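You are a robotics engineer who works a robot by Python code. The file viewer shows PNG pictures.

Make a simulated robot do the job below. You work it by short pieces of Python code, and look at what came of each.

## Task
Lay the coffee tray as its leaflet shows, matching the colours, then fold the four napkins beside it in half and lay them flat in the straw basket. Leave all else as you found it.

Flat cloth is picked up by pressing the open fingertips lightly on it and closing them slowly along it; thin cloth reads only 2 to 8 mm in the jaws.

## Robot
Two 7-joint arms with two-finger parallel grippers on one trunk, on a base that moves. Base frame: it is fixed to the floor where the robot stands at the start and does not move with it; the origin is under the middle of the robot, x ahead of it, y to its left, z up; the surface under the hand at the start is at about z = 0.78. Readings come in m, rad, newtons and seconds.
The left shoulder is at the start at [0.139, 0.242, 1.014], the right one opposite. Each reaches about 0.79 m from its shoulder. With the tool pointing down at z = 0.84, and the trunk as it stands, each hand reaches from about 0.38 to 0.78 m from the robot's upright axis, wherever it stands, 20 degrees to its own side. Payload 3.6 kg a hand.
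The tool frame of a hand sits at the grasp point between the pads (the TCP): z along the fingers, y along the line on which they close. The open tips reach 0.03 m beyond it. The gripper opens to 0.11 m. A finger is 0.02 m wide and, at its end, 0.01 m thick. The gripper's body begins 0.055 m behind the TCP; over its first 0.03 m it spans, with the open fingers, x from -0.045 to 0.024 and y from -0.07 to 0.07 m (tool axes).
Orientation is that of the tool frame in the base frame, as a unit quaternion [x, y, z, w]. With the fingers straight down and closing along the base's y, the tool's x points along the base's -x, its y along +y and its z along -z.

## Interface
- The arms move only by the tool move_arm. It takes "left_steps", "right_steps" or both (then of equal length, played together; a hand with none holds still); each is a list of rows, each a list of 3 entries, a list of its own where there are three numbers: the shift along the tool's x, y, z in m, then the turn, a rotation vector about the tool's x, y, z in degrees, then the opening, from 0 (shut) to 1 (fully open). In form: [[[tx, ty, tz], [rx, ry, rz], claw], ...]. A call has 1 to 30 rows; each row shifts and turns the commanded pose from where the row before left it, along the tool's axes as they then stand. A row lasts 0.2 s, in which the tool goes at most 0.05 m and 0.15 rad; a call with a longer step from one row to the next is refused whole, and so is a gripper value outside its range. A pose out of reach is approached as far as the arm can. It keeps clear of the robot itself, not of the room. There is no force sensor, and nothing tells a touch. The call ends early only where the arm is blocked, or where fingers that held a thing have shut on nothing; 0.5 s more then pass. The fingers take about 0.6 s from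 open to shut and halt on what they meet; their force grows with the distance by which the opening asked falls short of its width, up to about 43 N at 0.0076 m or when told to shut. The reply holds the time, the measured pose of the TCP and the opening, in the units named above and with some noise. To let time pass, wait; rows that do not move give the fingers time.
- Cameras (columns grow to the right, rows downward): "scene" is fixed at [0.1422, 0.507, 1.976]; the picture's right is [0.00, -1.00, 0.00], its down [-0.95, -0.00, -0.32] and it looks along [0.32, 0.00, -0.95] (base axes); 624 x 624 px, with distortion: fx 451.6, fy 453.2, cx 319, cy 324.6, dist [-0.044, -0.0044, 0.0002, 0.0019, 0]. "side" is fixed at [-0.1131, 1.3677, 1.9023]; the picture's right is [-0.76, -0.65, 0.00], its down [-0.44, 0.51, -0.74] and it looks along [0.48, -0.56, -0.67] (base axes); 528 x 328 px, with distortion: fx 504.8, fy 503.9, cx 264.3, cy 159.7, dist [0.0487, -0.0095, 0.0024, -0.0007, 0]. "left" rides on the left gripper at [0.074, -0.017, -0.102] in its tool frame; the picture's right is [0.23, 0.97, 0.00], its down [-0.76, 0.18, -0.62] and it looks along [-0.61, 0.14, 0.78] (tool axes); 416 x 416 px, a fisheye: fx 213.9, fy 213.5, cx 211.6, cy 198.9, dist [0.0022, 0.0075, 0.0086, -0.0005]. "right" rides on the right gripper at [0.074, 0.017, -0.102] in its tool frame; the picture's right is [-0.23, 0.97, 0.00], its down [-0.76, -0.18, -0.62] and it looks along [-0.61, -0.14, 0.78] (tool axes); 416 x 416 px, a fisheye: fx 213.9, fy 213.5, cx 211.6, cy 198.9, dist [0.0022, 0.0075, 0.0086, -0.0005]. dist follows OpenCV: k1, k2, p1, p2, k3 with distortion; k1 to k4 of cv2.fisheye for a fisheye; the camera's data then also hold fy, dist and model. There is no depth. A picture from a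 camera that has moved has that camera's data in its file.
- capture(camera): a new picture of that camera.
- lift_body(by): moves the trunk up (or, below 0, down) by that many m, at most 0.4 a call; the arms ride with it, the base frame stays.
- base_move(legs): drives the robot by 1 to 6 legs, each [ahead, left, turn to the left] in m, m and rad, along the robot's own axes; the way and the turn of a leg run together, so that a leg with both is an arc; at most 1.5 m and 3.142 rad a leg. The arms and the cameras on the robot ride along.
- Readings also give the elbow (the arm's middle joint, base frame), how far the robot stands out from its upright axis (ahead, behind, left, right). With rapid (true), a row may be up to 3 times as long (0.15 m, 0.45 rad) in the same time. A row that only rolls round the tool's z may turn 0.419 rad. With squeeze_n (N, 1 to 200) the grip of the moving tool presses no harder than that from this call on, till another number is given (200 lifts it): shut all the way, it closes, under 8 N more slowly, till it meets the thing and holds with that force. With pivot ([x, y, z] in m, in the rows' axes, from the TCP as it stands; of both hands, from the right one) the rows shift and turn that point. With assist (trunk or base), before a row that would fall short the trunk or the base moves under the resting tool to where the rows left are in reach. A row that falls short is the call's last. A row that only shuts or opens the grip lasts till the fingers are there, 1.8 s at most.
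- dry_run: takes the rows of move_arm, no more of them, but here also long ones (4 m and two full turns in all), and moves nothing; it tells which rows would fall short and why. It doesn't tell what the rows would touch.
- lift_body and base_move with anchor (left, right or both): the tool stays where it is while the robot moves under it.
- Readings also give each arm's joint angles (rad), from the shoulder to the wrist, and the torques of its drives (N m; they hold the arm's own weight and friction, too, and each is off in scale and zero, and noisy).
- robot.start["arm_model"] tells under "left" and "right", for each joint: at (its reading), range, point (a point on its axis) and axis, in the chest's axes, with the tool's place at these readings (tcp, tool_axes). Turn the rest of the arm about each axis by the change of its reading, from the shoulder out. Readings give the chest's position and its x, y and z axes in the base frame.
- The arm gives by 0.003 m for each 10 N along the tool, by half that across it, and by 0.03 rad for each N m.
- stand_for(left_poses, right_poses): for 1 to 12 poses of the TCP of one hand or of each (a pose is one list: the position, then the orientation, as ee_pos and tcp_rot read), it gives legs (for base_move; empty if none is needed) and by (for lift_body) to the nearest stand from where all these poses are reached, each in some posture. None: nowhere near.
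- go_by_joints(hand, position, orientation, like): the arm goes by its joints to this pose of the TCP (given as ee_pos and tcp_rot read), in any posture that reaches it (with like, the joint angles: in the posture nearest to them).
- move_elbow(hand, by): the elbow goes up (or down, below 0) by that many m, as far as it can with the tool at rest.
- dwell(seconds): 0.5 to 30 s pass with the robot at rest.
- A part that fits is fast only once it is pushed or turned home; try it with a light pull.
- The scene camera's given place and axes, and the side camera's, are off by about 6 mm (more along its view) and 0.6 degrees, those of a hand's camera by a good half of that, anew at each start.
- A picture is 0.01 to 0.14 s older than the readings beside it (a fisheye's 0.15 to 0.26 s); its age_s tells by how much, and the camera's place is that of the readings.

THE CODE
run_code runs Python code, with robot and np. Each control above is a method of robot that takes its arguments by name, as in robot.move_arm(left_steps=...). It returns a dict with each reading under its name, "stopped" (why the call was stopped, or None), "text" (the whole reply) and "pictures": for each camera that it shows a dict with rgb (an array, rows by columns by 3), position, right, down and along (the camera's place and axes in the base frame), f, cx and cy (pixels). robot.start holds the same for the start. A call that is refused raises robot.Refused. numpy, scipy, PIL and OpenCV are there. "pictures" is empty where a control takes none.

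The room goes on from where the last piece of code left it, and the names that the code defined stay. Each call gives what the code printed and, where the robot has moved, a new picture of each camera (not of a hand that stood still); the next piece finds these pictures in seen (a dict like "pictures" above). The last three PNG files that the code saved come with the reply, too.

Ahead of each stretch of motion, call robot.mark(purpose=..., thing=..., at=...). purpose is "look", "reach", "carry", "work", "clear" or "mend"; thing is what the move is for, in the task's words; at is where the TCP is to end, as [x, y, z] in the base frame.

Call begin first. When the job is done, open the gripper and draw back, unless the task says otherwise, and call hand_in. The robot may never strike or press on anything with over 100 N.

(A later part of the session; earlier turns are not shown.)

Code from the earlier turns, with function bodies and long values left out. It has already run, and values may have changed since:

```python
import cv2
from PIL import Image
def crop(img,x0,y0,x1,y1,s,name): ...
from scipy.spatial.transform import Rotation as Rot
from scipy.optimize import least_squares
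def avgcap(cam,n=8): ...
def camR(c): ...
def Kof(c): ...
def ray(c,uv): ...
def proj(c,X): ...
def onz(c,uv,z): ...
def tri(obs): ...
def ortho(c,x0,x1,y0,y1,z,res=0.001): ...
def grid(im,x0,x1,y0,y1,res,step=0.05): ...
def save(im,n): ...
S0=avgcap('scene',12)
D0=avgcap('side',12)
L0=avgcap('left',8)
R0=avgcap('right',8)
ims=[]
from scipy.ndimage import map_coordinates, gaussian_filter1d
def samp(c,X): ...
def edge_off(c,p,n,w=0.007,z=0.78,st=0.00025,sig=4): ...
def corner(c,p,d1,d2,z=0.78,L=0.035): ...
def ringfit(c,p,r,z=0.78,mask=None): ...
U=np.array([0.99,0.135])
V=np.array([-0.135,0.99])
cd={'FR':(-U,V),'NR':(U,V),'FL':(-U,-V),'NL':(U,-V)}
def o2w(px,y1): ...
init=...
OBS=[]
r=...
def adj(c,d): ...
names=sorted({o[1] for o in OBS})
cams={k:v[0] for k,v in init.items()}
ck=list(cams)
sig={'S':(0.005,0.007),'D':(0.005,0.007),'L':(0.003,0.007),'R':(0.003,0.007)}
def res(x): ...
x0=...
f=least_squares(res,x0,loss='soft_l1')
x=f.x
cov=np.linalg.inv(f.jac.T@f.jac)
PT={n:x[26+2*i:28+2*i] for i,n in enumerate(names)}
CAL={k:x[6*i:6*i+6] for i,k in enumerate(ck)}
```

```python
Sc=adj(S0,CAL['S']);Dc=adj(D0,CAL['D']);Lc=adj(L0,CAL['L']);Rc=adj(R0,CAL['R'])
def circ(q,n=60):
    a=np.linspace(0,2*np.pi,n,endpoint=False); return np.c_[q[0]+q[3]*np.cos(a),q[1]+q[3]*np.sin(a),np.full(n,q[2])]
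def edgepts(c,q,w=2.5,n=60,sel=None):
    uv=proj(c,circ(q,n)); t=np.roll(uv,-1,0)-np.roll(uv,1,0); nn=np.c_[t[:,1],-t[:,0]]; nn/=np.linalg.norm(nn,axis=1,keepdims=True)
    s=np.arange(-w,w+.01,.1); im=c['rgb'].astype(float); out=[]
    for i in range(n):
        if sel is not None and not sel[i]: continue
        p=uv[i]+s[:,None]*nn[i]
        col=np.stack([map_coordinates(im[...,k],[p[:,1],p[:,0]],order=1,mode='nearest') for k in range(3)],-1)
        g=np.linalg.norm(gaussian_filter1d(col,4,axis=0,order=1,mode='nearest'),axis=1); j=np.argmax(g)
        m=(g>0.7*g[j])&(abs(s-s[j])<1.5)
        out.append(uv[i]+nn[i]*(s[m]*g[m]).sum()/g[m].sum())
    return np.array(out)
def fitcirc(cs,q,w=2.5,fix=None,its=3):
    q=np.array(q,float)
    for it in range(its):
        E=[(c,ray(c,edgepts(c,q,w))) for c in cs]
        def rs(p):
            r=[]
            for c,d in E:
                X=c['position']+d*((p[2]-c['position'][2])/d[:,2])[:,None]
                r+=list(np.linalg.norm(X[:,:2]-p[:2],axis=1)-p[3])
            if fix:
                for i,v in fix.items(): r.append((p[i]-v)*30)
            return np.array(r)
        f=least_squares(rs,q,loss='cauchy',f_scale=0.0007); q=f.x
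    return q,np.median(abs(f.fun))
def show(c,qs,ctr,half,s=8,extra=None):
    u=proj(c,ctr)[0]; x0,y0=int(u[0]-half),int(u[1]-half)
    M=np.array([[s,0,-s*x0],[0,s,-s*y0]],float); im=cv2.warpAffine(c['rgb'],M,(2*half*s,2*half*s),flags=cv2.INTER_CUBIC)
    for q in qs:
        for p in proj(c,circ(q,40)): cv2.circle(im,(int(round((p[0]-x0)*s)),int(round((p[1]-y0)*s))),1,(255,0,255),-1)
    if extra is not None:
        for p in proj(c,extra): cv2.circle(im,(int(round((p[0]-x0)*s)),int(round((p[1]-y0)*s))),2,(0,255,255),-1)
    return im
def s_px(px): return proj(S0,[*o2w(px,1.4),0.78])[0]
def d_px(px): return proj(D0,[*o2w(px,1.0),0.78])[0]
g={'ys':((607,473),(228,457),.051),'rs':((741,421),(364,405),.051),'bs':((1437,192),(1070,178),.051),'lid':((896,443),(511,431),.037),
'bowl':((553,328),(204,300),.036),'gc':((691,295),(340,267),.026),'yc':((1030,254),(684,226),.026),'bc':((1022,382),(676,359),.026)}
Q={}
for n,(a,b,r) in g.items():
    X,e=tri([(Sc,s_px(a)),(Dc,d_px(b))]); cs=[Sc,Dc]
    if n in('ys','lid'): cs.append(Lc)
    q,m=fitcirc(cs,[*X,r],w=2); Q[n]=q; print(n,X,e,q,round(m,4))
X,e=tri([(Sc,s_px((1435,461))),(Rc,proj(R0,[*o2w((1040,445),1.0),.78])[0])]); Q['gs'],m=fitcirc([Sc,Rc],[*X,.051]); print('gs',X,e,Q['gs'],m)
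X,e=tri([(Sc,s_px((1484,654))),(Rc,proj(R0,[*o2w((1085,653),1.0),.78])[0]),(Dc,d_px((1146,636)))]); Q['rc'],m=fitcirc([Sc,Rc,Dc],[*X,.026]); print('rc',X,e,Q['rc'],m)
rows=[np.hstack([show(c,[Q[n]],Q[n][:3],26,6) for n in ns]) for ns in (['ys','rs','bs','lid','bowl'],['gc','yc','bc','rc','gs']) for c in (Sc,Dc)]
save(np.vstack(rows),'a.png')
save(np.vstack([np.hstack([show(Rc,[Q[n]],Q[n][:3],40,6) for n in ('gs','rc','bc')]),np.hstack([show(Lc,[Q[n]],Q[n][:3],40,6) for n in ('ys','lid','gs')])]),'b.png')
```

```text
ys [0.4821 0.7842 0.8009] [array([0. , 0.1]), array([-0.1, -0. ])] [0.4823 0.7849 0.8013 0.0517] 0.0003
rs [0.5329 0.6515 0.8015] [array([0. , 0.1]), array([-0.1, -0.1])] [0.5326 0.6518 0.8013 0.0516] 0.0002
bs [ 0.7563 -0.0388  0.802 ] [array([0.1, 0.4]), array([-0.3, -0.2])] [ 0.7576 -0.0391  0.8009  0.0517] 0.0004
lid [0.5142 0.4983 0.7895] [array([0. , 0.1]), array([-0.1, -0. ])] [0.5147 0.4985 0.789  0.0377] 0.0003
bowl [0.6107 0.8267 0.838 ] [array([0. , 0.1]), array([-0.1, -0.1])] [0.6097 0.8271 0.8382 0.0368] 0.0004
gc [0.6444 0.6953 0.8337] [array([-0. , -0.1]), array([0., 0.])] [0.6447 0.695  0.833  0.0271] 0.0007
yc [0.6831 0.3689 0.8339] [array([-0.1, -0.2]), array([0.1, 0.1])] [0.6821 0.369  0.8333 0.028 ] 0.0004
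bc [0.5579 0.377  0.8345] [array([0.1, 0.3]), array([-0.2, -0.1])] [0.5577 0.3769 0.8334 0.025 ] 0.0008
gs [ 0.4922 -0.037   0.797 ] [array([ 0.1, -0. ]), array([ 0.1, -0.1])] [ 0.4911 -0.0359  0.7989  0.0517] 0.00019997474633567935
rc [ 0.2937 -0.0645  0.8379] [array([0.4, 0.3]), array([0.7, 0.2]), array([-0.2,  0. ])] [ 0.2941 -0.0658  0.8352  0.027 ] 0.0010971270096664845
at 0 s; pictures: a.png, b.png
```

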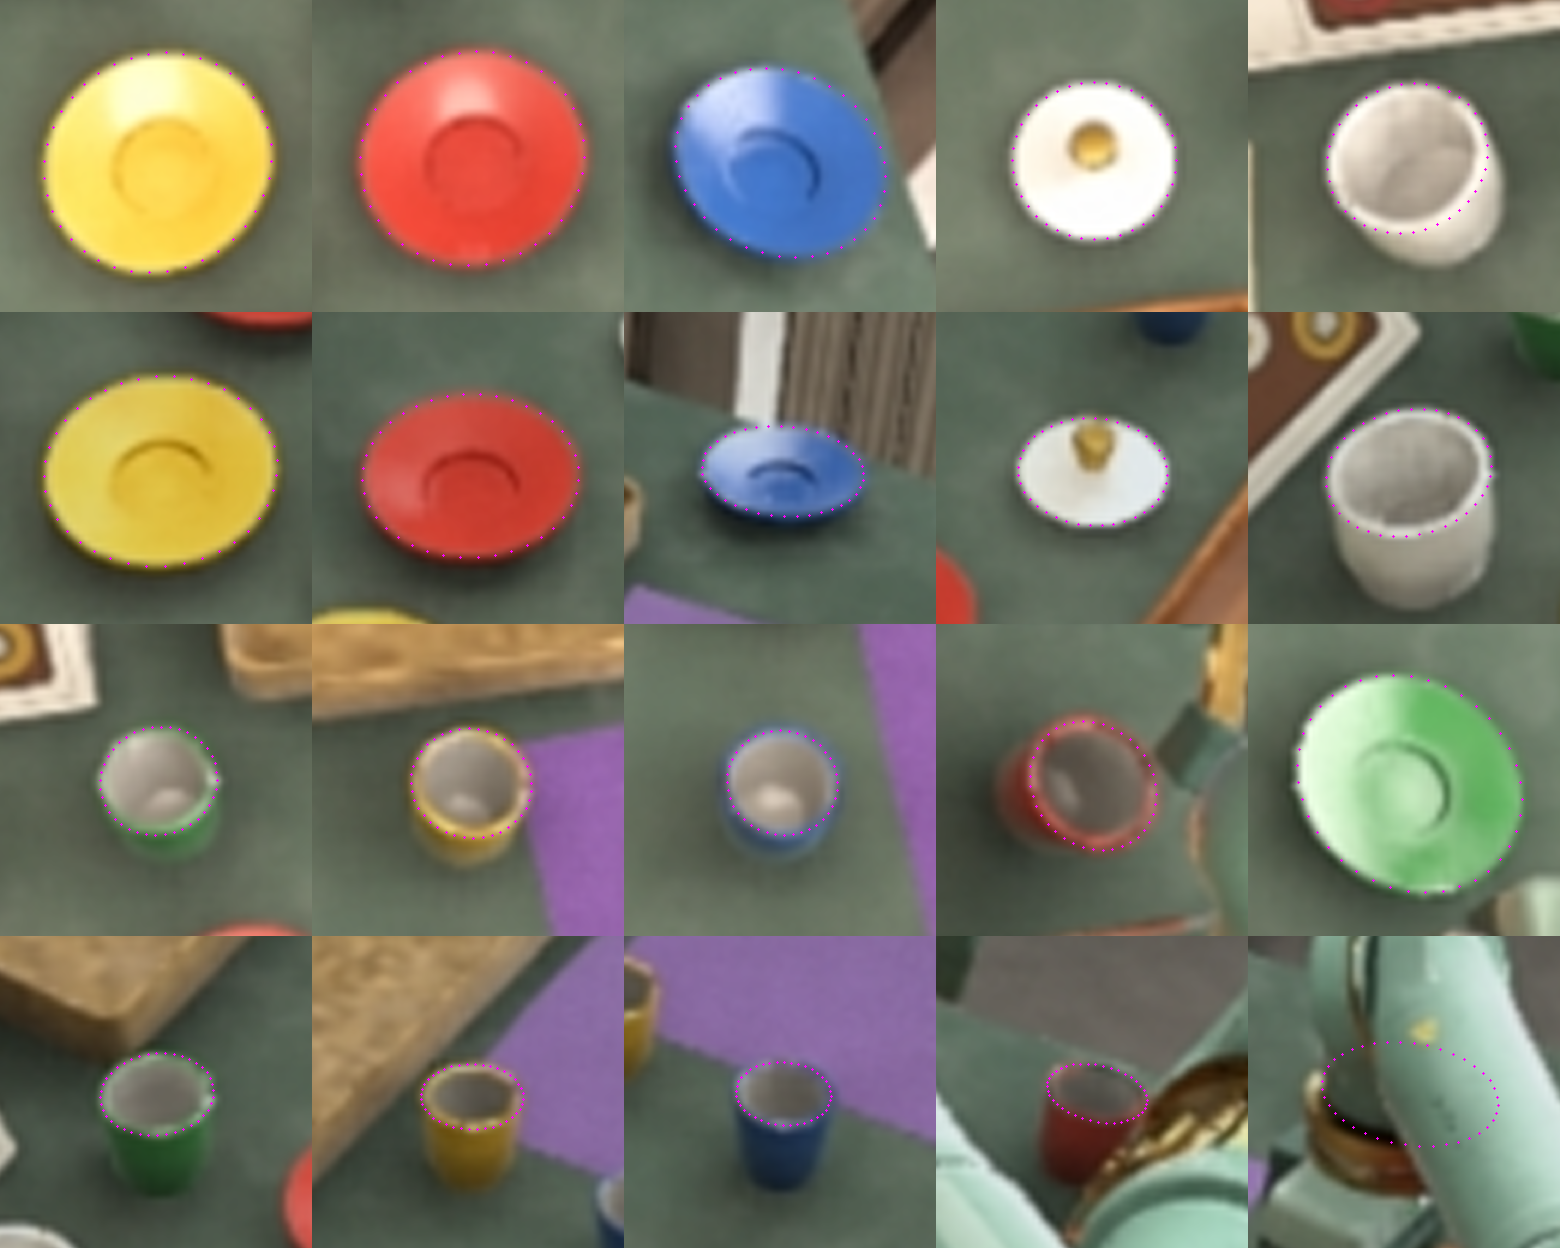

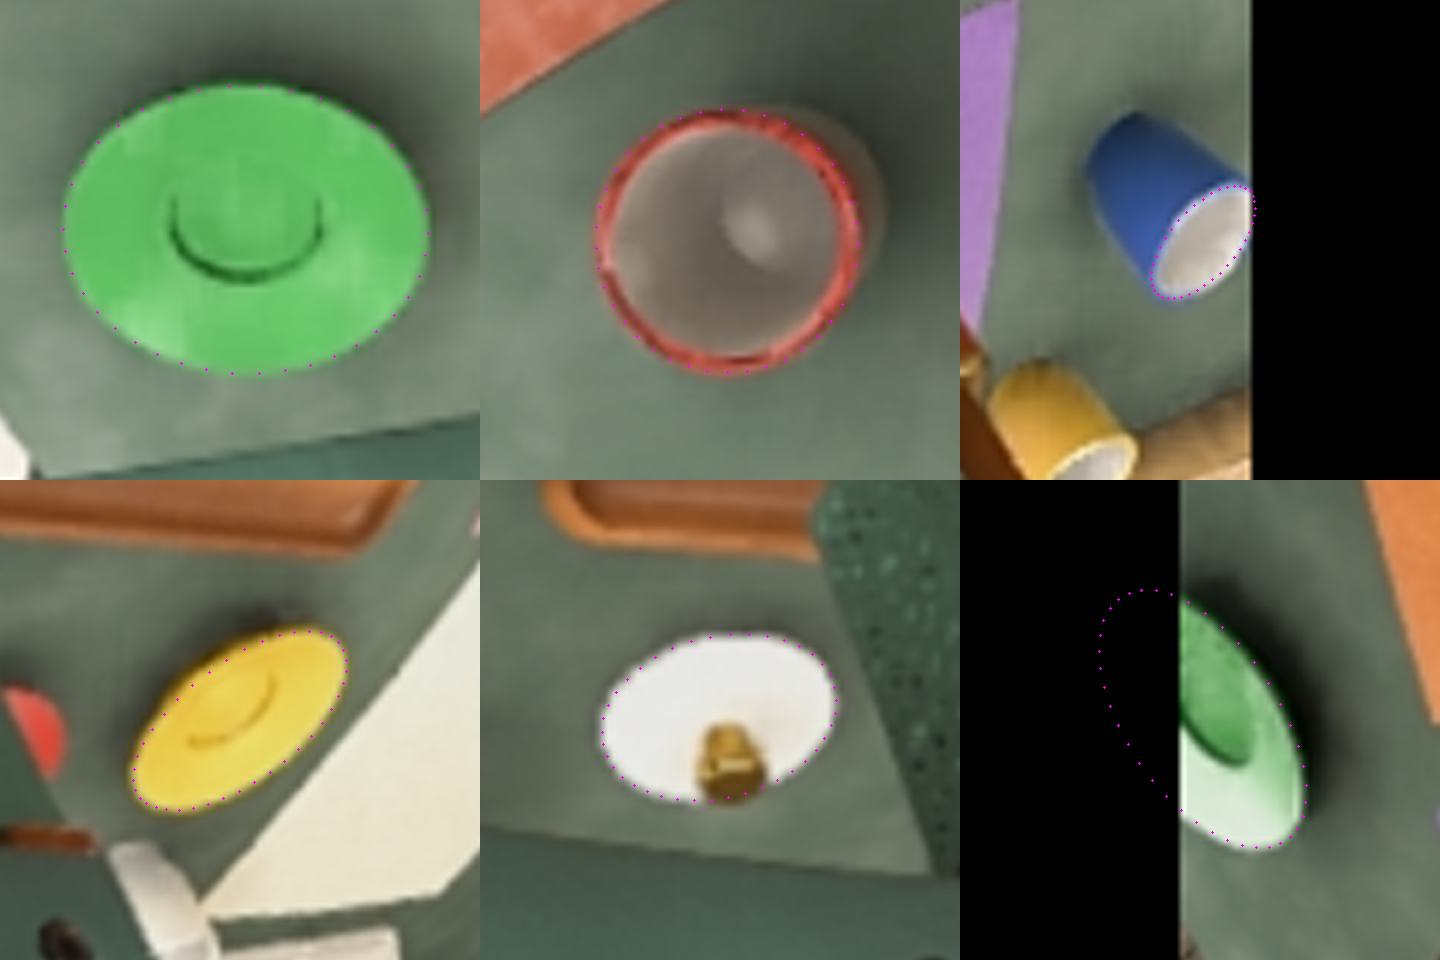

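```python
def cropg(img,x0,y0,x1,y1,s,step=10):
    M=np.array([[s,0,-s*x0],[0,s,-s*y0]],float); im=cv2.warpAffine(img,M,((x1-x0)*s,(y1-y0)*s),flags=cv2.INTER_CUBIC)
    for x in range(int(np.ceil(x0/step))*step,x1,step):
        cv2.line(im,((x-x0)*s,0),((x-x0)*s,8),(0,255,255),1); cv2.putText(im,str(x),((x-x0)*s+1,20),0,.35,(0,255,255),1)
        for y in range(int(np.ceil(y0/step))*step,y1,step): cv2.circle(im,((x-x0)*s,(y-y0)*s),1,(0,255,255),-1)
    for y in range(int(np.ceil(y0/step))*step,y1,step):
        cv2.putText(im,str(y),(0,(y-y0)*s),0,.35,(0,255,255),1)
    return im
save(cropg(S0['rgb'],240,175,490,290,6),'a.png'); save(cropg(D0['rgb'],150,60,330,210,7),'b.png')
def uvw(p): return np.array([p[0]*Uu[0]+p[1]*Uu[1],p[0]*Vv[0]+p[1]*Vv[1]])
# table edge
e1=onz(Sc,s_px((103,925)),0.7795)[0]; e2=onz(Sc,s_px((1085,781)),0.7795)[0]; e3=onz(Rc,proj(R0,[*o2w((1181,698),1.0),.78])[0],.7795)[0]
print(e1,e2,e3); d=(e1-e3)[:2]; Vv=d/np.linalg.norm(d); Uu=np.array([Vv[1],-Vv[0]]); TH=np.arctan2(Uu[1],Uu[0]); print(Uu,TH,np.degrees(TH),uvw(e1),uvw(e2),uvw(e3))
print('knob',tri([(Sc,s_px((896,435))),(Dc,d_px((529,416)))]))
for n,a,b in (('leafTL',(50.0,200.5),(5.5,223)),('leafTR',(217,177.5),(138.5,123)),('leafBR',(239,276.5),(192,208.5)),('leafBL',(95.5,297),(83,319.5))):
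    X,e=tri([(Sc,a),(Dc,b)]); print(n,X,e,uvw(X))
for n in Q: print(n,uvw(Q[n]))
for n in PT: print(n,uvw(PT[n]))
```

```text
[0.0363 1.2956 0.7795] [0.1764 0.3099 0.7795] [ 0.253  -0.1826  0.7795]
[0.9894 0.145 ] 0.1455441962825409 8.339068179613239 [0.2238 1.2767] [0.2194 0.281 ] [ 0.2238 -0.2174]
knob (array([0.5155, 0.4985, 0.8121]), [array([-0. , -0.1]), array([0.1, 0. ])])
leafTL [0.7944 1.1727 1.044 ] [array([-0.1, -0.1]), array([0.1, 0.1])] [0.9561 1.0451]
leafTR [0.8564 0.7574 1.0423] [array([0., 0.]), array([-0., -0.])] [0.9572 0.6252]
leafBR [0.7054 0.7352 0.7847] [array([0. , 0.1]), array([-0.1, -0.1])] [0.8046 0.6252]
leafBL [0.6437 1.152  0.7837] [array([-0. , -0.1]), array([0.1, 0.1])] [0.8039 1.0465]
ys [0.591  0.7067]
rs [0.6215 0.5677]
bs [ 0.7439 -0.1486]
lid [0.5816 0.4185]
bowl [0.7232 0.73  ]
gc [0.7386 0.5941]
yc [0.7284 0.2662]
bc [0.6065 0.292 ]
gs [ 0.4808 -0.1067]
rc [ 0.2815 -0.1078]
blue [0.4381 0.4169]
cFL [0.7778 1.0695]
cFR [0.7677 0.8179]
cNL [0.5259 1.0803]
cNR [0.5156 0.8297]
green [0.4376 0.6476]
oFL [0.5047 0.2444]
oFR [ 0.4902 -0.0063]
oNL [0.2536 0.2603]
oNR [0.2386 0.0095]
pFL [0.4931 1.0581]
pFR [0.5009 0.8069]
pNL [0.2418 1.0515]
pNR [0.2492 0.8013]
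red [0.3171 0.6482]
uFR [ 0.7763 -0.0141]
uNL [0.5176 0.2293]
uNR [ 0.5245 -0.0215]
white [0.3779 0.5324]
yellow [0.3175 0.417 ]
at 0 s; pictures: a.png, b.png
```

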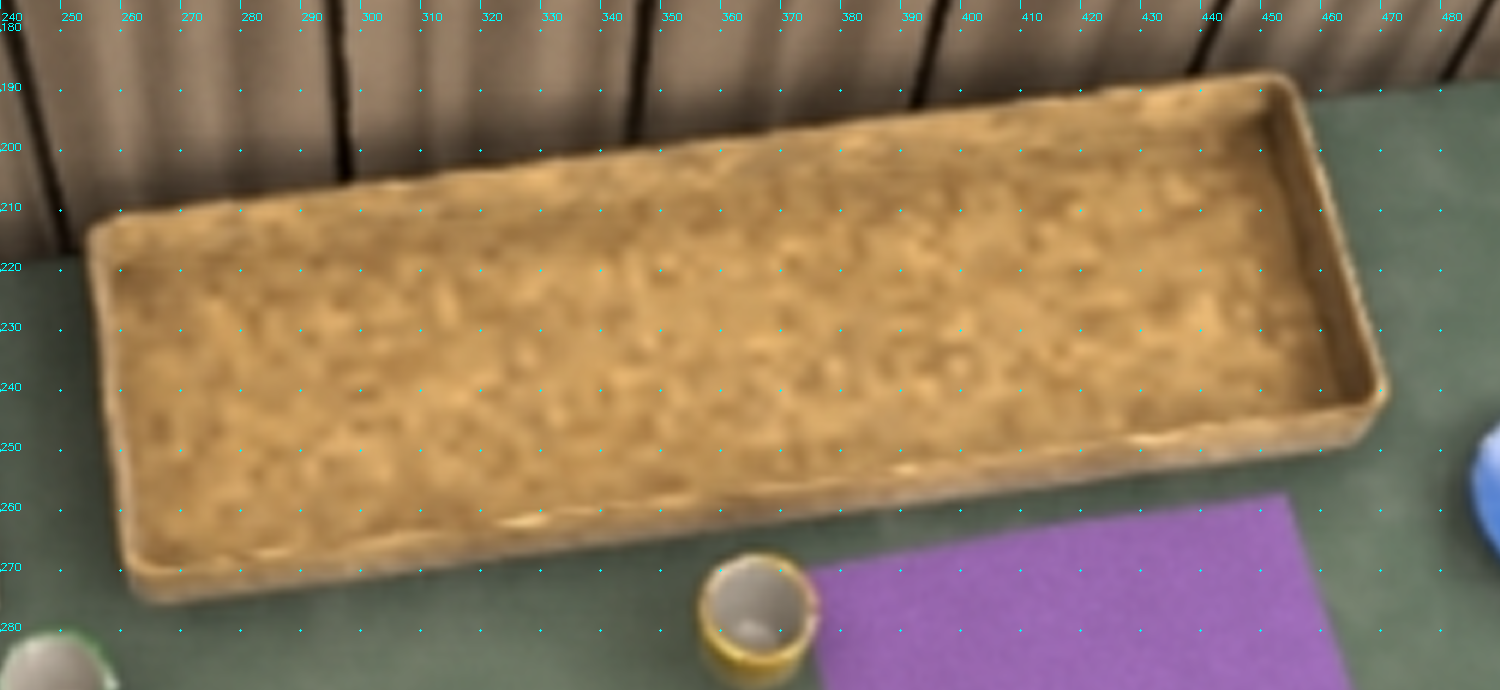

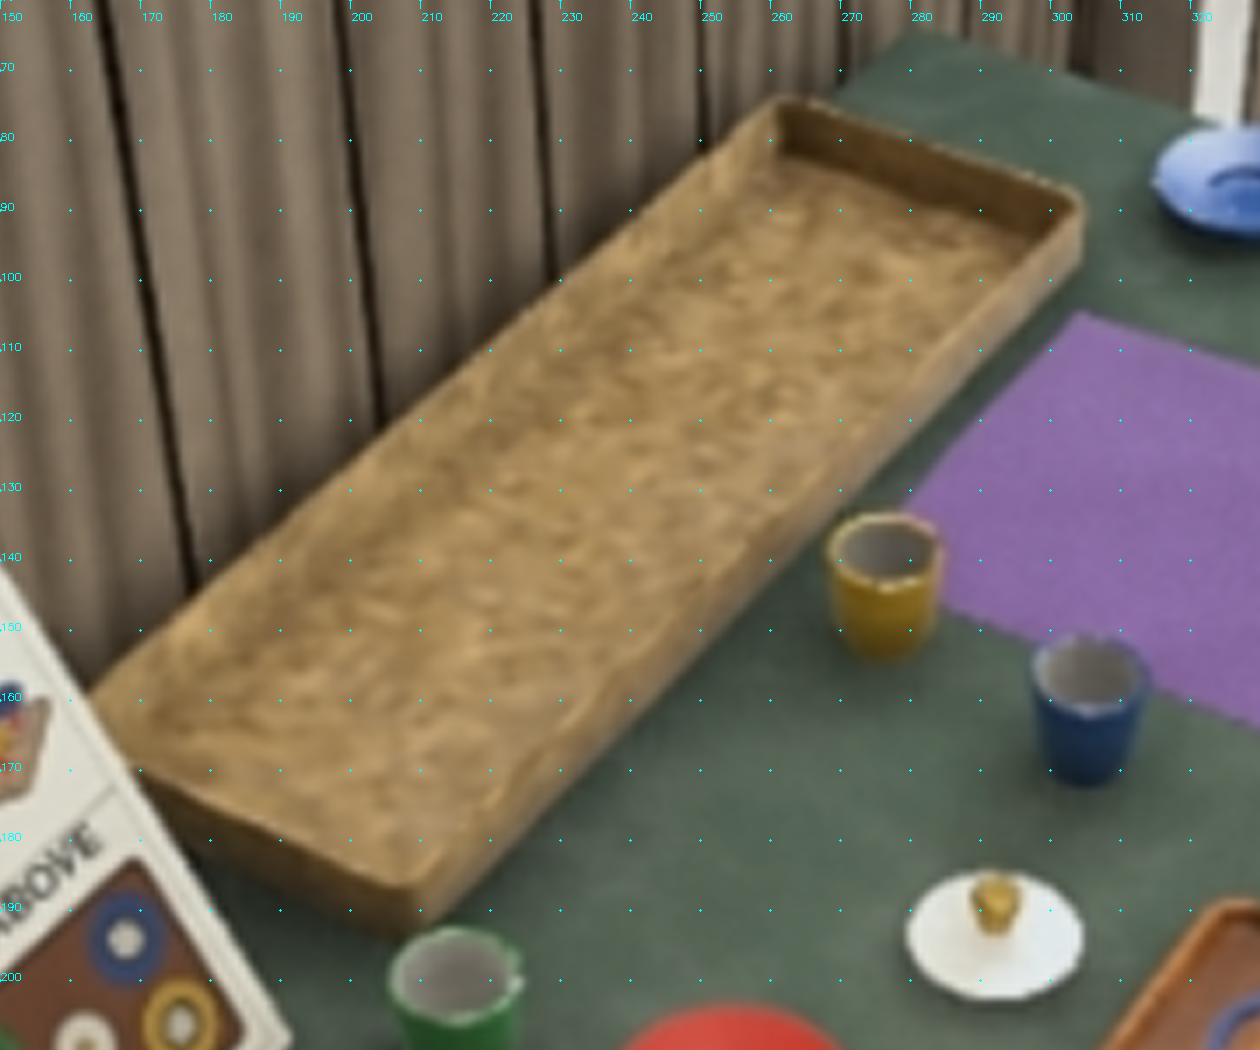

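```python
for n,a,b in (('bkNL',(262.5,269),(208.5,186.5)),('bkNR',(469,242.5),(304,89.5)),('bkFR',(453.5,188.5),(261.5,74.5)),('floorFR',(451,194),(261,81.5))):
    X,e=tri([(Sc,a),(Dc,b)]); print(n,X,e,uvw(X))
print('bkFL',uvw(onz(Sc,(256,212.5),0.818)[0]), 'tableFar',uvw(onz(Sc,(475,190.5),0.7795)[0]),uvw(onz(Sc,(245,218.5),0.7795)[0]))
for n,a,b in (('trayFR',(974,513),(597,496)),('trayFL',(619,563),(232,552)),('trayNL',(655,808),(270,799))):
    X,e=tri([(Sc,s_px(a)),(Dc,d_px(b))]); print(n,X,e,uvw(X))
def W(u,v,z): return np.array([*(u*Uu+v*Vv),z])
RD=np.diag([-1.,1,-1])
def Rz(a): return Rot.from_euler('z',a).as_matrix()
def Rdown(yaw_deg,tilt_deg=0,tdir_deg=0):
    # yaw in the table frame; tilt makes the fingers point towards tdir (table frame)
    R=Rz(TH+np.radians(yaw_deg))@RD
    a=TH+np.radians(tdir_deg); ax=np.array([np.sin(a),-np.cos(a),0])
    return Rot.from_rotvec(ax*np.radians(tilt_deg)).as_matrix()@R
def pose(p,R): return [float(a) for a in p]+[float(a) for a in Rot.from_matrix(R).as_quat()]
print(Rdown(0,20)[:,2])
def sf(l=None,r=None):
    kw={}
    if l: kw['left_poses']=[pose(*a) for a in l]
    if r: kw['right_poses']=[pose(*a) for a in r]
    try: print(robot.stand_for(**kw)['text'])
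    except Exception as e: print('ERR',e)
sf(r=[(W(.744,-.149,.82),Rdown(0))])
sf(l=[(W(.88,.21,.82),Rdown(-90))],r=[(W(.88,.03,.82),Rdown(90))])
sf(l=[(W(.88,.21,.82),Rdown(90))],r=[(W(.88,.03,.82),Rdown(-90))])
sf(l=[(W(.88,.21,.82),Rdown(-90,20))],r=[(W(.88,.03,.82),Rdown(90,20))])
sf(l=[(W(.37,.21,.81),Rdown(-90))],r=[(W(.37,.03,.81),Rdown(90))])
sf(l=[(W(.37,.21,.81),Rdown(90))],r=[(W(.37,.03,.81),Rdown(-90))])
```

```text
bkNL [0.7094 0.6618 0.8198] [array([0.3, 0.9]), array([-0.8, -0.5])] [0.7979 0.552 ]
bkNR [0.8001 0.0615 0.8152] [array([-0., -0.]), array([0., 0.])] [ 0.8006 -0.0552]
bkFR [0.9878 0.0878 0.8161] [array([-0. , -0.1]), array([0.1, 0.1])] [ 0.9901 -0.0564]
floorFR [0.9931 0.085  0.78  ] [array([-0. , -0.1]), array([0.1, 0. ])] [ 0.995  -0.0599]
bkFL [0.9909 0.5524] tableFar [ 0.9973 -0.1394] [1.0004 0.5905]
trayFR [0.443 0.422 0.8  ] [array([-0.2, -0.5]), array([0.4, 0.2])] [0.4995 0.3533]
trayFL [0.3946 0.7747 0.7904] [array([0.1, 0.3]), array([-0.3, -0.1])] [0.5028 0.7093]
trayNL [0.1501 0.7389 0.7936] [array([0.1, 0.4]), array([-0.4, -0.2])] [0.2557 0.7094]
[ 0.3384  0.0496 -0.9397]
legs: [[0.0, 0.0, 1.047]]
by: 0.0
legs: [[0.675, -0.225, 0.0], [0.0, 0.0, 1.047]]
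by: 0.1
legs: [[0.675, -0.225, 0.0], [0.0, 0.0, 1.047]]
by: 0.1
legs: [[0.675, -0.225, 0.0], [0.0, 0.0, 1.047]]
by: 0.1
legs: []
by: 0.1
legs: []
by: 0.1
at 0 s; pictures: scene, side
```

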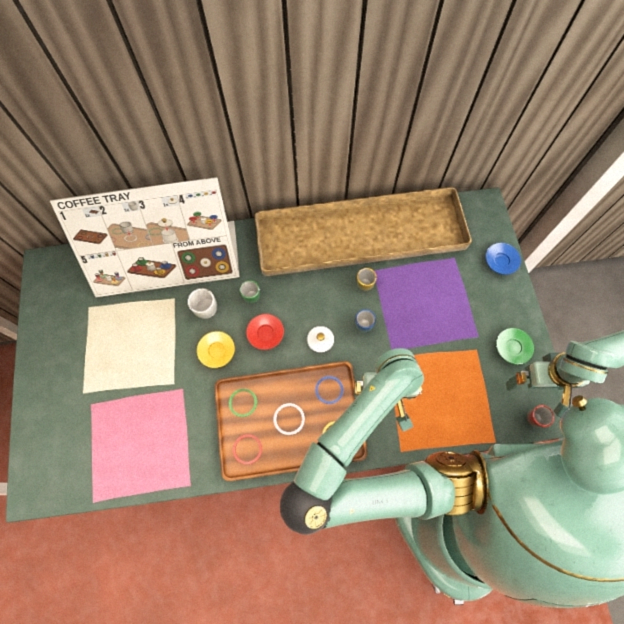

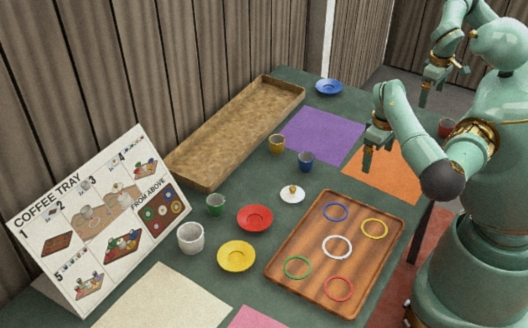

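```python
save(cropg(D0['rgb'],340,0,528,328,4,20),'a.png'); save(cropg(S0['rgb'],370,330,624,624,4,20),'b.png')
def axis_overlay(c,s):
    im=cv2.resize(c['rgb'],None,fx=s,fy=s,interpolation=cv2.INTER_CUBIC)
    for z,r,col in ((0.2,.27,(255,0,0)),(0.5,.15,(0,255,0)),(0.7,.15,(0,0,255)),(0.78,.12,(255,255,0))):
        for p in proj(c,circ([0,0,z,r],80)): cv2.circle(im,(int(p[0]*s),int(p[1]*s)),1,col,-1)
    return im
save(axis_overlay(Dc,3),'c.png')
for u in (0.70,0.76,0.8,0.84,0.88):
    print(u); sf(l=[(W(u,.24,.82),Rdown(0,0))]); sf(l=[(W(u,.24,.82),Rdown(0,40))])
```

```text
0.7
legs: [[0.0, 0.0, -0.262]]
by: 0.0
legs: []
by: 0.0
0.76
legs: [[0.075, 0.075, 0.0], [0.0, 0.0, -0.524]]
by: 0.1
legs: []
by: 0.0
0.8
legs: [[0.075, 0.15, 0.0], [0.0, 0.0, -0.524]]
by: 0.1
legs: []
by: -0.1
0.84
legs: [[0.6, -0.3, 0.0]]
by: 0.0
legs: [[0.0, 0.0, -0.524]]
by: 0.0
0.88
legs: [[0.6, -0.3, 0.0]]
by: 0.0
legs: [[0.075, 0.075, 0.0], [0.0, 0.0, -0.524]]
by: 0.1
at 0 s; pictures: scene, side, a.png, b.png, c.png
```

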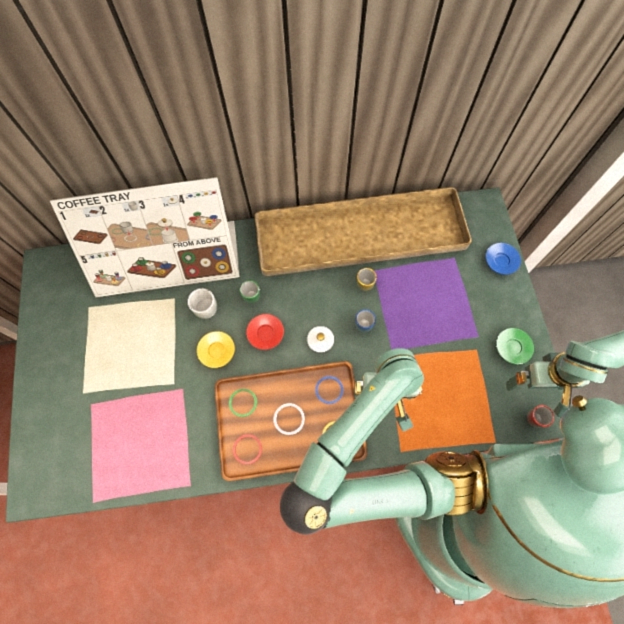

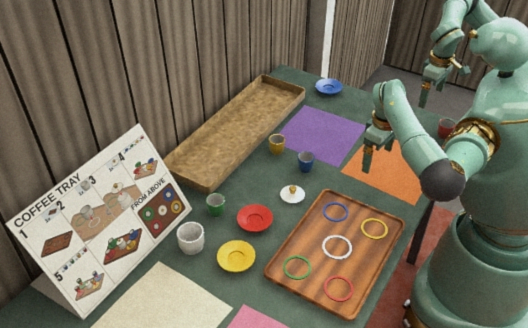

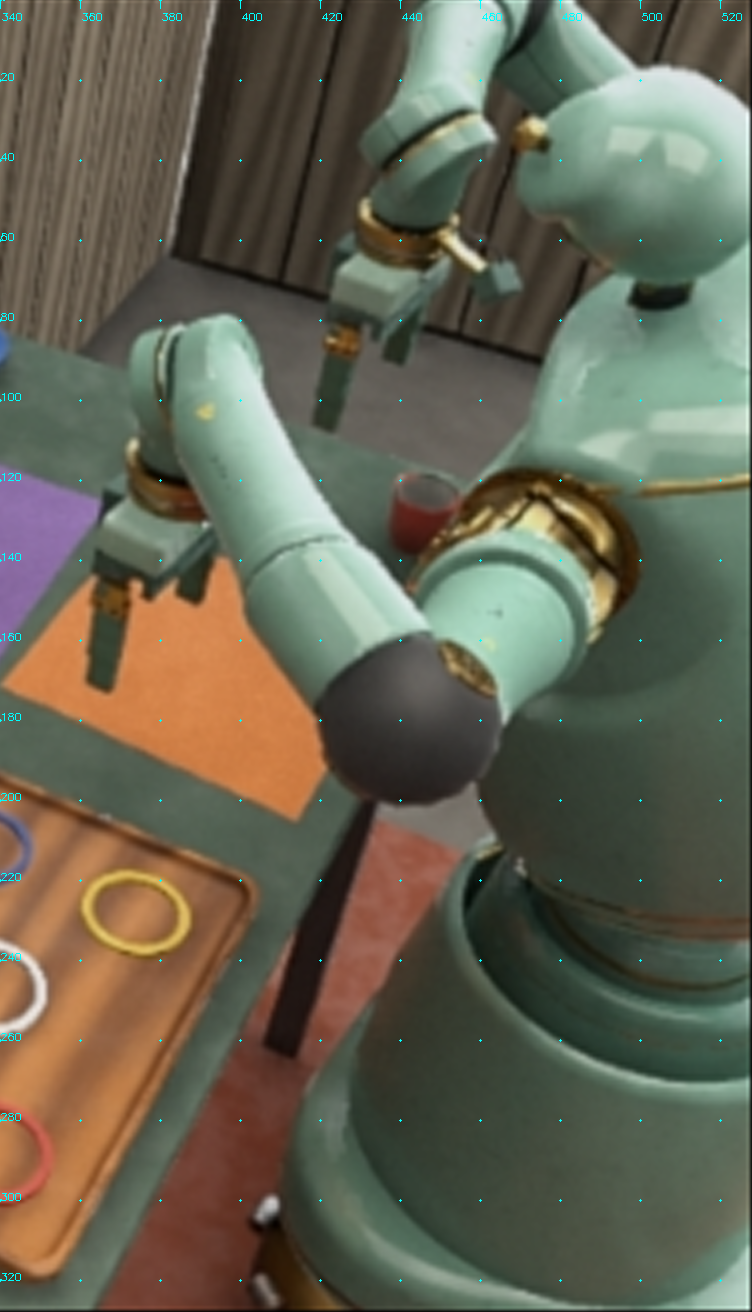

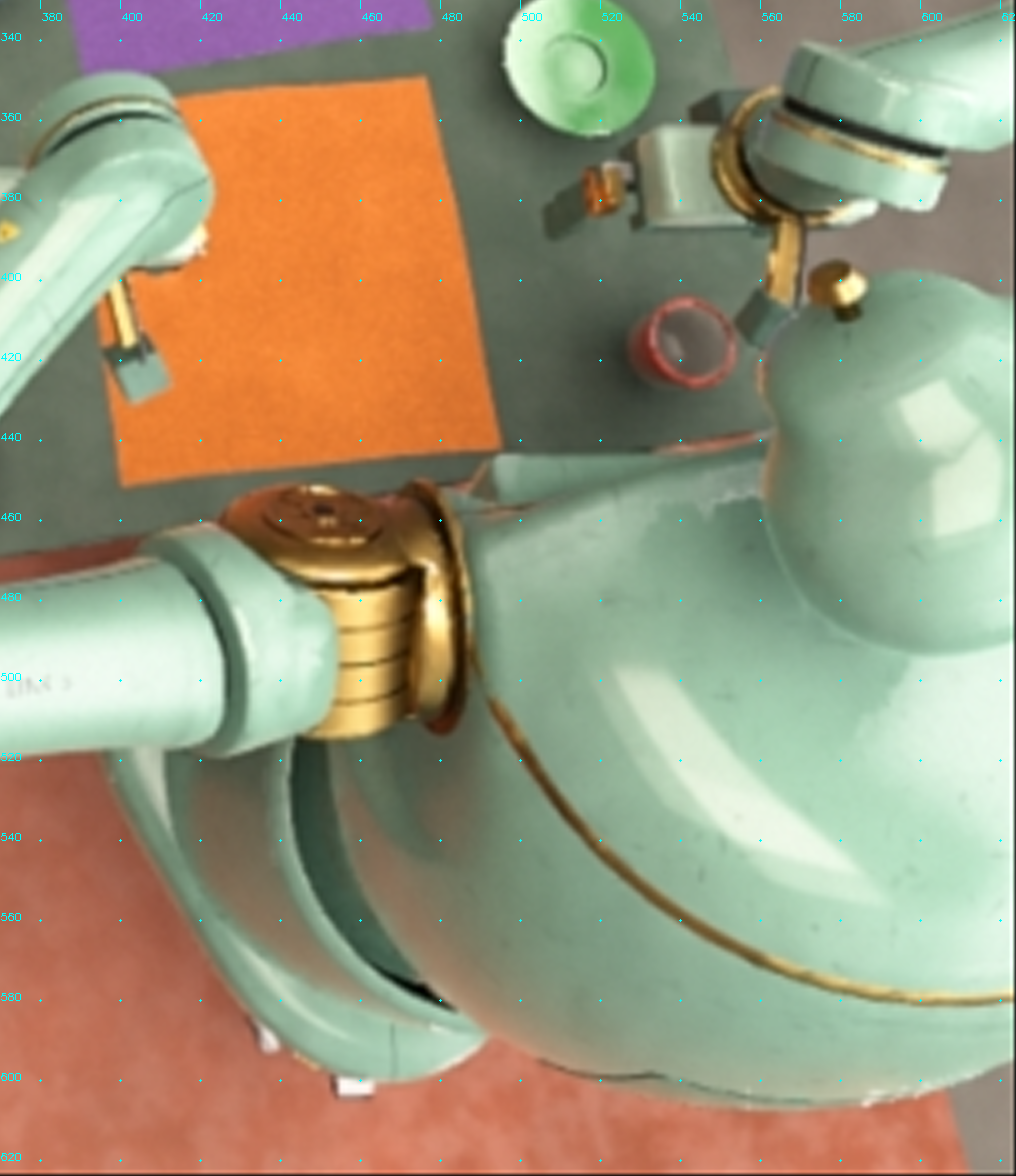

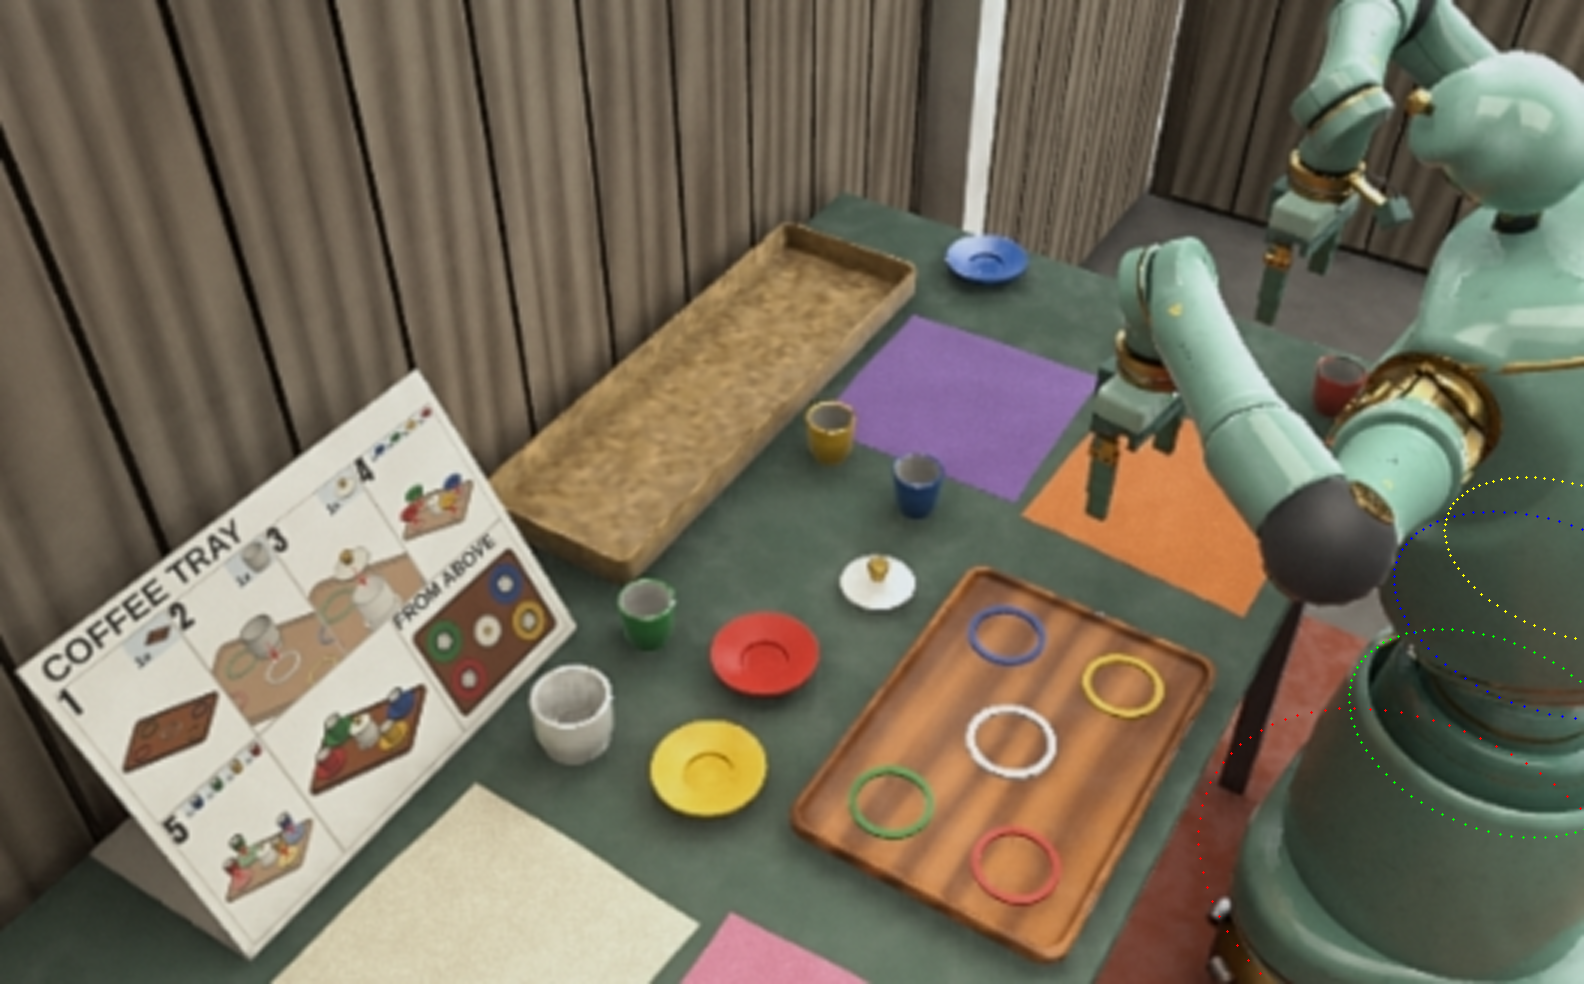

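```python
AM=robot.start['arm_model']; ST=dict(robot.start)
def fk(h,q):
    m=AM[h]; R=np.eye(3); t=np.zeros(3); pts=[]; axs=[]
    for i in range(7):
        p=np.array(m['point'][i]); a=np.array(m['axis'][i]); a=a/np.linalg.norm(a)
        pts.append(R@p+t); axs.append(R@a)
        Ri=Rot.from_rotvec(a*(q[i]-m['at'][i])).as_matrix()
        t=t+R@(p-Ri@p); R=R@Ri
    T=np.array(m['tool_axes']).T; u,s,vt=np.linalg.svd(T)
    return R@np.array(m['tcp'])+t, R@(u@vt), np.array(pts), np.array(axs)
def chest(st): return np.array(st['chest position']), np.array(st['chest axes']).T
def cur(h,st=None):
    st=st or ST
    return np.array(st[h+'_ee_pos']), Rot.from_quat(st[h+'_tcp_rot']).as_matrix()
for h in('left','right'):
    p,R,pts,ax=fk(h,ST[h+'_joint angles']); cp,cR=chest(ST); print(cp+cR@p,cur(h)[0]); 
    print(np.linalg.norm(pts[3]-pts[1]),np.linalg.norm(pts[5]-pts[3]),np.linalg.norm(p-pts[5]))
    p,R,pts,ax=fk(h,np.zeros(7)); print(p,R,pts,ax)
def rel(p0,R0,p1,R1,g):
    return [[float(a) for a in R0.T@(p1-p0)],[float(a) for a in np.degrees(Rot.from_matrix(R0.T@R1).as_rotvec())],float(g)]
def dry(h,poses,st=None):
    p,R=cur(h,st); rows=[]
    for p1,R1 in poses: rows.append(rel(p,R,p1,R1,1)); p,R=p1,R1
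    try: return robot.dry_run(**{h+'_steps':rows})['text']
    except Exception as e: return 'ERR '+str(e)
for x in (0.72,0.75,0.78,0.81,0.84,0.88):
    print(x,dry('left',[(np.array([x,0.242,0.83]),RD)]))
print('leg',uvw(onz(Dc,(410,262),0)[0]))
```

```text
[0.3321 0.3547 0.9631] [0.3325 0.3551 0.9624]
0.3133445051190981 0.28950098683561676 0.1900853755563164
[ 0.0196  0.2415 -0.7899] [[-1.      0.      0.0004]
 [ 0.      1.      0.0001]
 [-0.0004  0.0001 -1.    ]] [[ 0.0193  0.1735  0.0001]
 [ 0.0194  0.2415  0.0002]
 [ 0.0194  0.2415 -0.0935]
 [ 0.0486  0.2415 -0.3118]
 [ 0.0195  0.2415 -0.404 ]
 [ 0.0196  0.2415 -0.5998]
 [ 0.0195  0.2415 -0.6549]] [[ 0.0001 -1.     -0.0002]
 [ 1.      0.0001  0.0005]
 [-0.0005 -0.0001  1.    ]
 [ 0.     -1.     -0.0001]
 [-0.0005 -0.0002  1.    ]
 [-0.0002 -0.866   0.5   ]
 [-0.0004 -0.0002  1.    ]]
[0.3478 0.0072 0.982 ] [0.3484 0.0074 0.9821]
0.31331672509995984 0.2894250485830893 0.1900264718480056
[ 0.0196 -0.2416 -0.7899] [[-1.     -0.0002  0.0006]
 [-0.0002  1.      0.0004]
 [-0.0006  0.0004 -1.    ]] [[ 0.0193 -0.1739  0.0001]
 [ 0.0192 -0.2419  0.    ]
 [ 0.0193 -0.2419 -0.0936]
 [ 0.0486 -0.2419 -0.3119]
 [ 0.0195 -0.2418 -0.4041]
 [ 0.0196 -0.2417 -0.5999]
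 [ 0.0196 -0.2417 -0.6549]] [[ 0.0001 -1.     -0.0002]
 [-1.     -0.0001 -0.0006]
 [ 0.0006  0.0002 -1.    ]
 [ 0.0001 -1.     -0.0003]
 [ 0.0007  0.0004 -1.    ]
 [ 0.0004 -0.8657 -0.5005]
 [ 0.0006  0.0004 -1.    ]]
0.72 left hand would fall short: row 1 (row 1: joint 1, 2 at its end (1 is at the shoulder); short by 0.051 m and 0.0 rad; another posture of the arm reaches the last pose; with assist the robot looks for a place from which the rows are in reach)
0.75 left hand would fall short: row 1 (row 1: joint 1, 2 at its end (1 is at the shoulder); short by 0.08 m and 0.0 rad; the last pose is in reach with the trunk moved by -0.05 m; with assist the robot looks for a place from which the rows are in reach)
0.78 left hand would fall short: row 1 (row 1: joint 1, 2 at its end (1 is at the shoulder); short by 0.109 m and 0.0 rad; the last pose is in reach with the trunk moved by -0.1 m; with assist the robot looks for a place from which the rows are in reach)
0.81 left hand would fall short: row 1 (row 1: joint 1, 2 at its end (1 is at the shoulder); short by 0.138 m and 0.0 rad; no clear posture reaches the last pose from here; it does with the base 0.2 m ahead and 0.0 to the left; with assist the robot looks for a place from which the rows are in reach)
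0.84 left hand would fall short: row 1 (row 1: joint 1, 2 at its end (1 is at the shoulder); short by 0.168 m and 0.0 rad; no clear posture reaches the last pose from here; it does with the base 0.2 m ahead and 0.0 to the left; with assist the robot looks for a place from which the rows are in reach)
0.88 left hand would fall short: row 1 (row 1: joint 2 at its end (1 is at the shoulder); short by 0.208 m and 0.0 rad; no clear posture reaches the last pose from here; it does with the base 0.2 m ahead and 0.0 to the left; with assist the robot looks for a place from which the rows are in reach)
leg [ 0.2648 -0.1672]
at 0 s; pictures: scene, side
```

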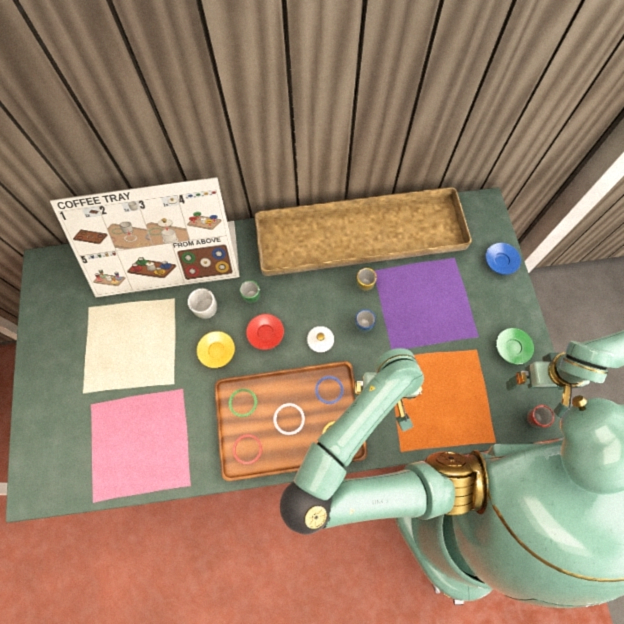

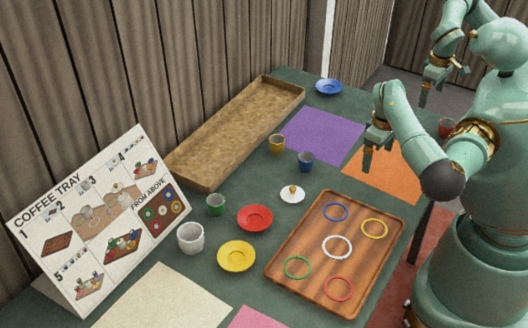

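```python
import re
def cls(t):
    if 'fall short' not in t or 'another posture' in t: return 0.0
    m=re.search(r'trunk moved by ([-+0-9.]+)',t)
    return float(m.group(1)) if m else None
for z in (0.75,0.83,0.95,1.05):
    out=[]
    for x in np.arange(0.62,0.83,0.01):
        out.append((round(float(x),2),cls(dry('left',[(np.array([x,0.242,z]),RD)]))))
    print(z,out)
```

```text
0.75 [(0.62, 0.0), (0.63, 0.0), (0.64, 0.0), (0.65, 0.0), (0.66, 0.0), (0.67, 0.0), (0.68, 0.0), (0.69, 0.0), (0.7, 0.0), (0.71, 0.0), (0.72, 0.0), (0.73, 0.0), (0.74, -0.1), (0.75, -0.05), (0.76, -0.05), (0.77, -0.1), (0.78, -0.1), (0.79, -0.1), (0.8, None), (0.81, None), (0.82, None)]
0.83 [(0.62, 0.0), (0.63, 0.0), (0.64, 0.0), (0.65, 0.0), (0.66, 0.0), (0.67, 0.0), (0.68, 0.0), (0.69, 0.0), (0.7, 0.0), (0.71, 0.0), (0.72, 0.0), (0.73, 0.0), (0.74, 0.0), (0.75, -0.05), (0.76, -0.05), (0.77, -0.1), (0.78, -0.1), (0.79, None), (0.8, None), (0.81, None), (0.82, None)]
0.95 [(0.62, 0.0), (0.63, 0.0), (0.64, 0.0), (0.65, 0.0), (0.66, 0.0), (0.67, 0.0), (0.68, 0.0), (0.69, 0.0), (0.7, 0.0), (0.71, 0.0), (0.72, 0.0), (0.73, 0.0), (0.74, -0.05), (0.75, None), (0.76, None), (0.77, None), (0.78, None), (0.79, None), (0.8, None), (0.81, None), (0.82, None)]
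1.05 [(0.62, 0.0), (0.63, 0.0), (0.64, 0.0), (0.65, 0.0), (0.66, 0.0), (0.67, 0.0), (0.68, 0.0), (0.69, 0.0), (0.7, 0.0), (0.71, None), (0.72, None), (0.73, None), (0.74, None), (0.75, None), (0.76, None), (0.77, None), (0.78, None), (0.79, None), (0.8, None), (0.81, None), (0.82, None)]
at 0 s; pictures: scene, side
```

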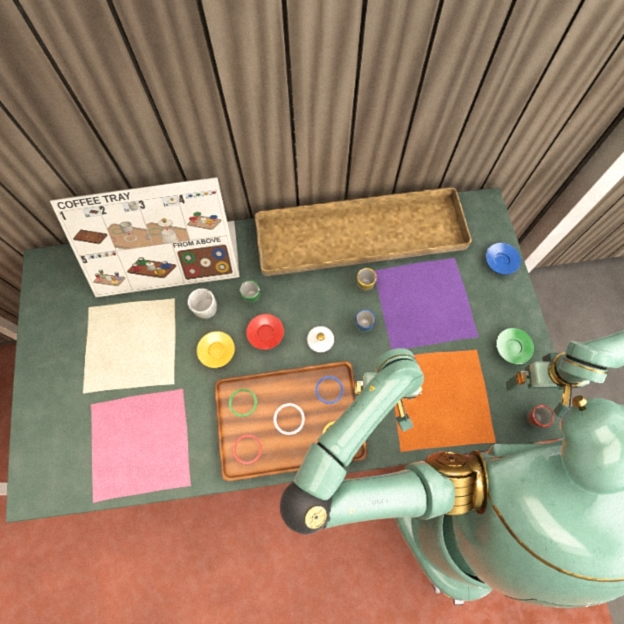

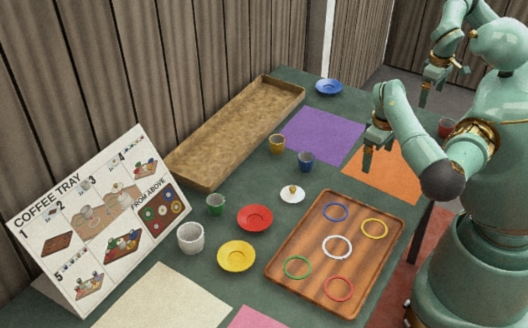

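```python
def toolcam(h,c,st=None):
    p,R=cur(h,st); d=dict(c); d['position']=R.T@(c['position']-p)
    for k in('right','down','along'): d[k]=R.T@c[k]
    return d
TC={'left':toolcam('left',L0),'right':toolcam('right',R0)}
for h in TC: print(h,TC[h]['position'],TC[h]['right'],TC[h]['down'],TC[h]['along'])
outs=[]
for h in TC:
    c=TC[h]; row=[]
    for sgn in(-1,1):
        y=sgn*0.055
        pts=[[x,y,0.03] for x in np.linspace(-.01,.01,5)]+[[x,y,z] for x in(-.01,.01) for z in np.linspace(-0.03,0.025,12)]+[[.01,y+sgn*.01,.03],[-.01,y+sgn*.01,.03]]
        row.append(show(c,[],[0,y,0.01],40,9,np.array(pts)))
    outs.append(np.hstack(row))
save(np.vstack(outs),'a.png')
# probe how near the table stand_for lets the base stand
for yb in (0.15,0.3,0.45,0.6):
    for xr in (0.6,0.62,0.64,0.66):
        r=robot.stand_for(left_poses=[pose([xr,yb+.242,.82],RD),pose([xr,yb+.2,.82],RD)],right_poses=[pose([xr,yb-.242,.82],RD)])['text'].replace('\n',' ')
        print(yb,xr,r)
```

```text
left [ 0.0733 -0.0176 -0.1005] [ 0.2281  0.9737 -0.0001] [-0.7602  0.178  -0.6248] [-0.6083  0.1426  0.7807]
right [ 0.0744  0.0165 -0.1021] [-0.2258  0.9742 -0.0009] [-0.7611 -0.1769 -0.6239] [-0.608  -0.1401  0.7815]
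0.15 0.6 legs: [] by: -0.1
0.15 0.62 legs: [] by: -0.1
0.15 0.64 legs: [] by: -0.1
0.15 0.66 legs: [] by: -0.1
0.3 0.6 legs: [[0.075, 0.15, 0.0]] by: 0.1
0.3 0.62 legs: [[0.075, 0.15, 0.0]] by: 0.1
0.3 0.64 legs: [[0.075, 0.3, 0.0]] by: 0.1
0.3 0.66 legs: [[0.075, 0.3, 0.0]] by: 0.1
0.45 0.6 legs: [[0.075, 0.3, 0.0]] by: 0.1
0.45 0.62 legs: [[0.075, 0.3, 0.0]] by: 0.1
0.45 0.64 legs: [[0.075, 0.375, 0.0]] by: 0.1
0.45 0.66 legs: [[0.075, 0.375, 0.0]] by: 0.1
0.6 0.6 legs: [[0.075, 0.375, 0.0]] by: 0.1
0.6 0.62 legs: [[0.075, 0.375, 0.0]] by: 0.1
0.6 0.64 legs: [[0.075, 0.375, 0.0]] by: 0.1
0.6 0.66 legs: [[0.075, 0.375, 0.0]] by: 0.1
at 0 s; pictures: scene, side, a.png
```

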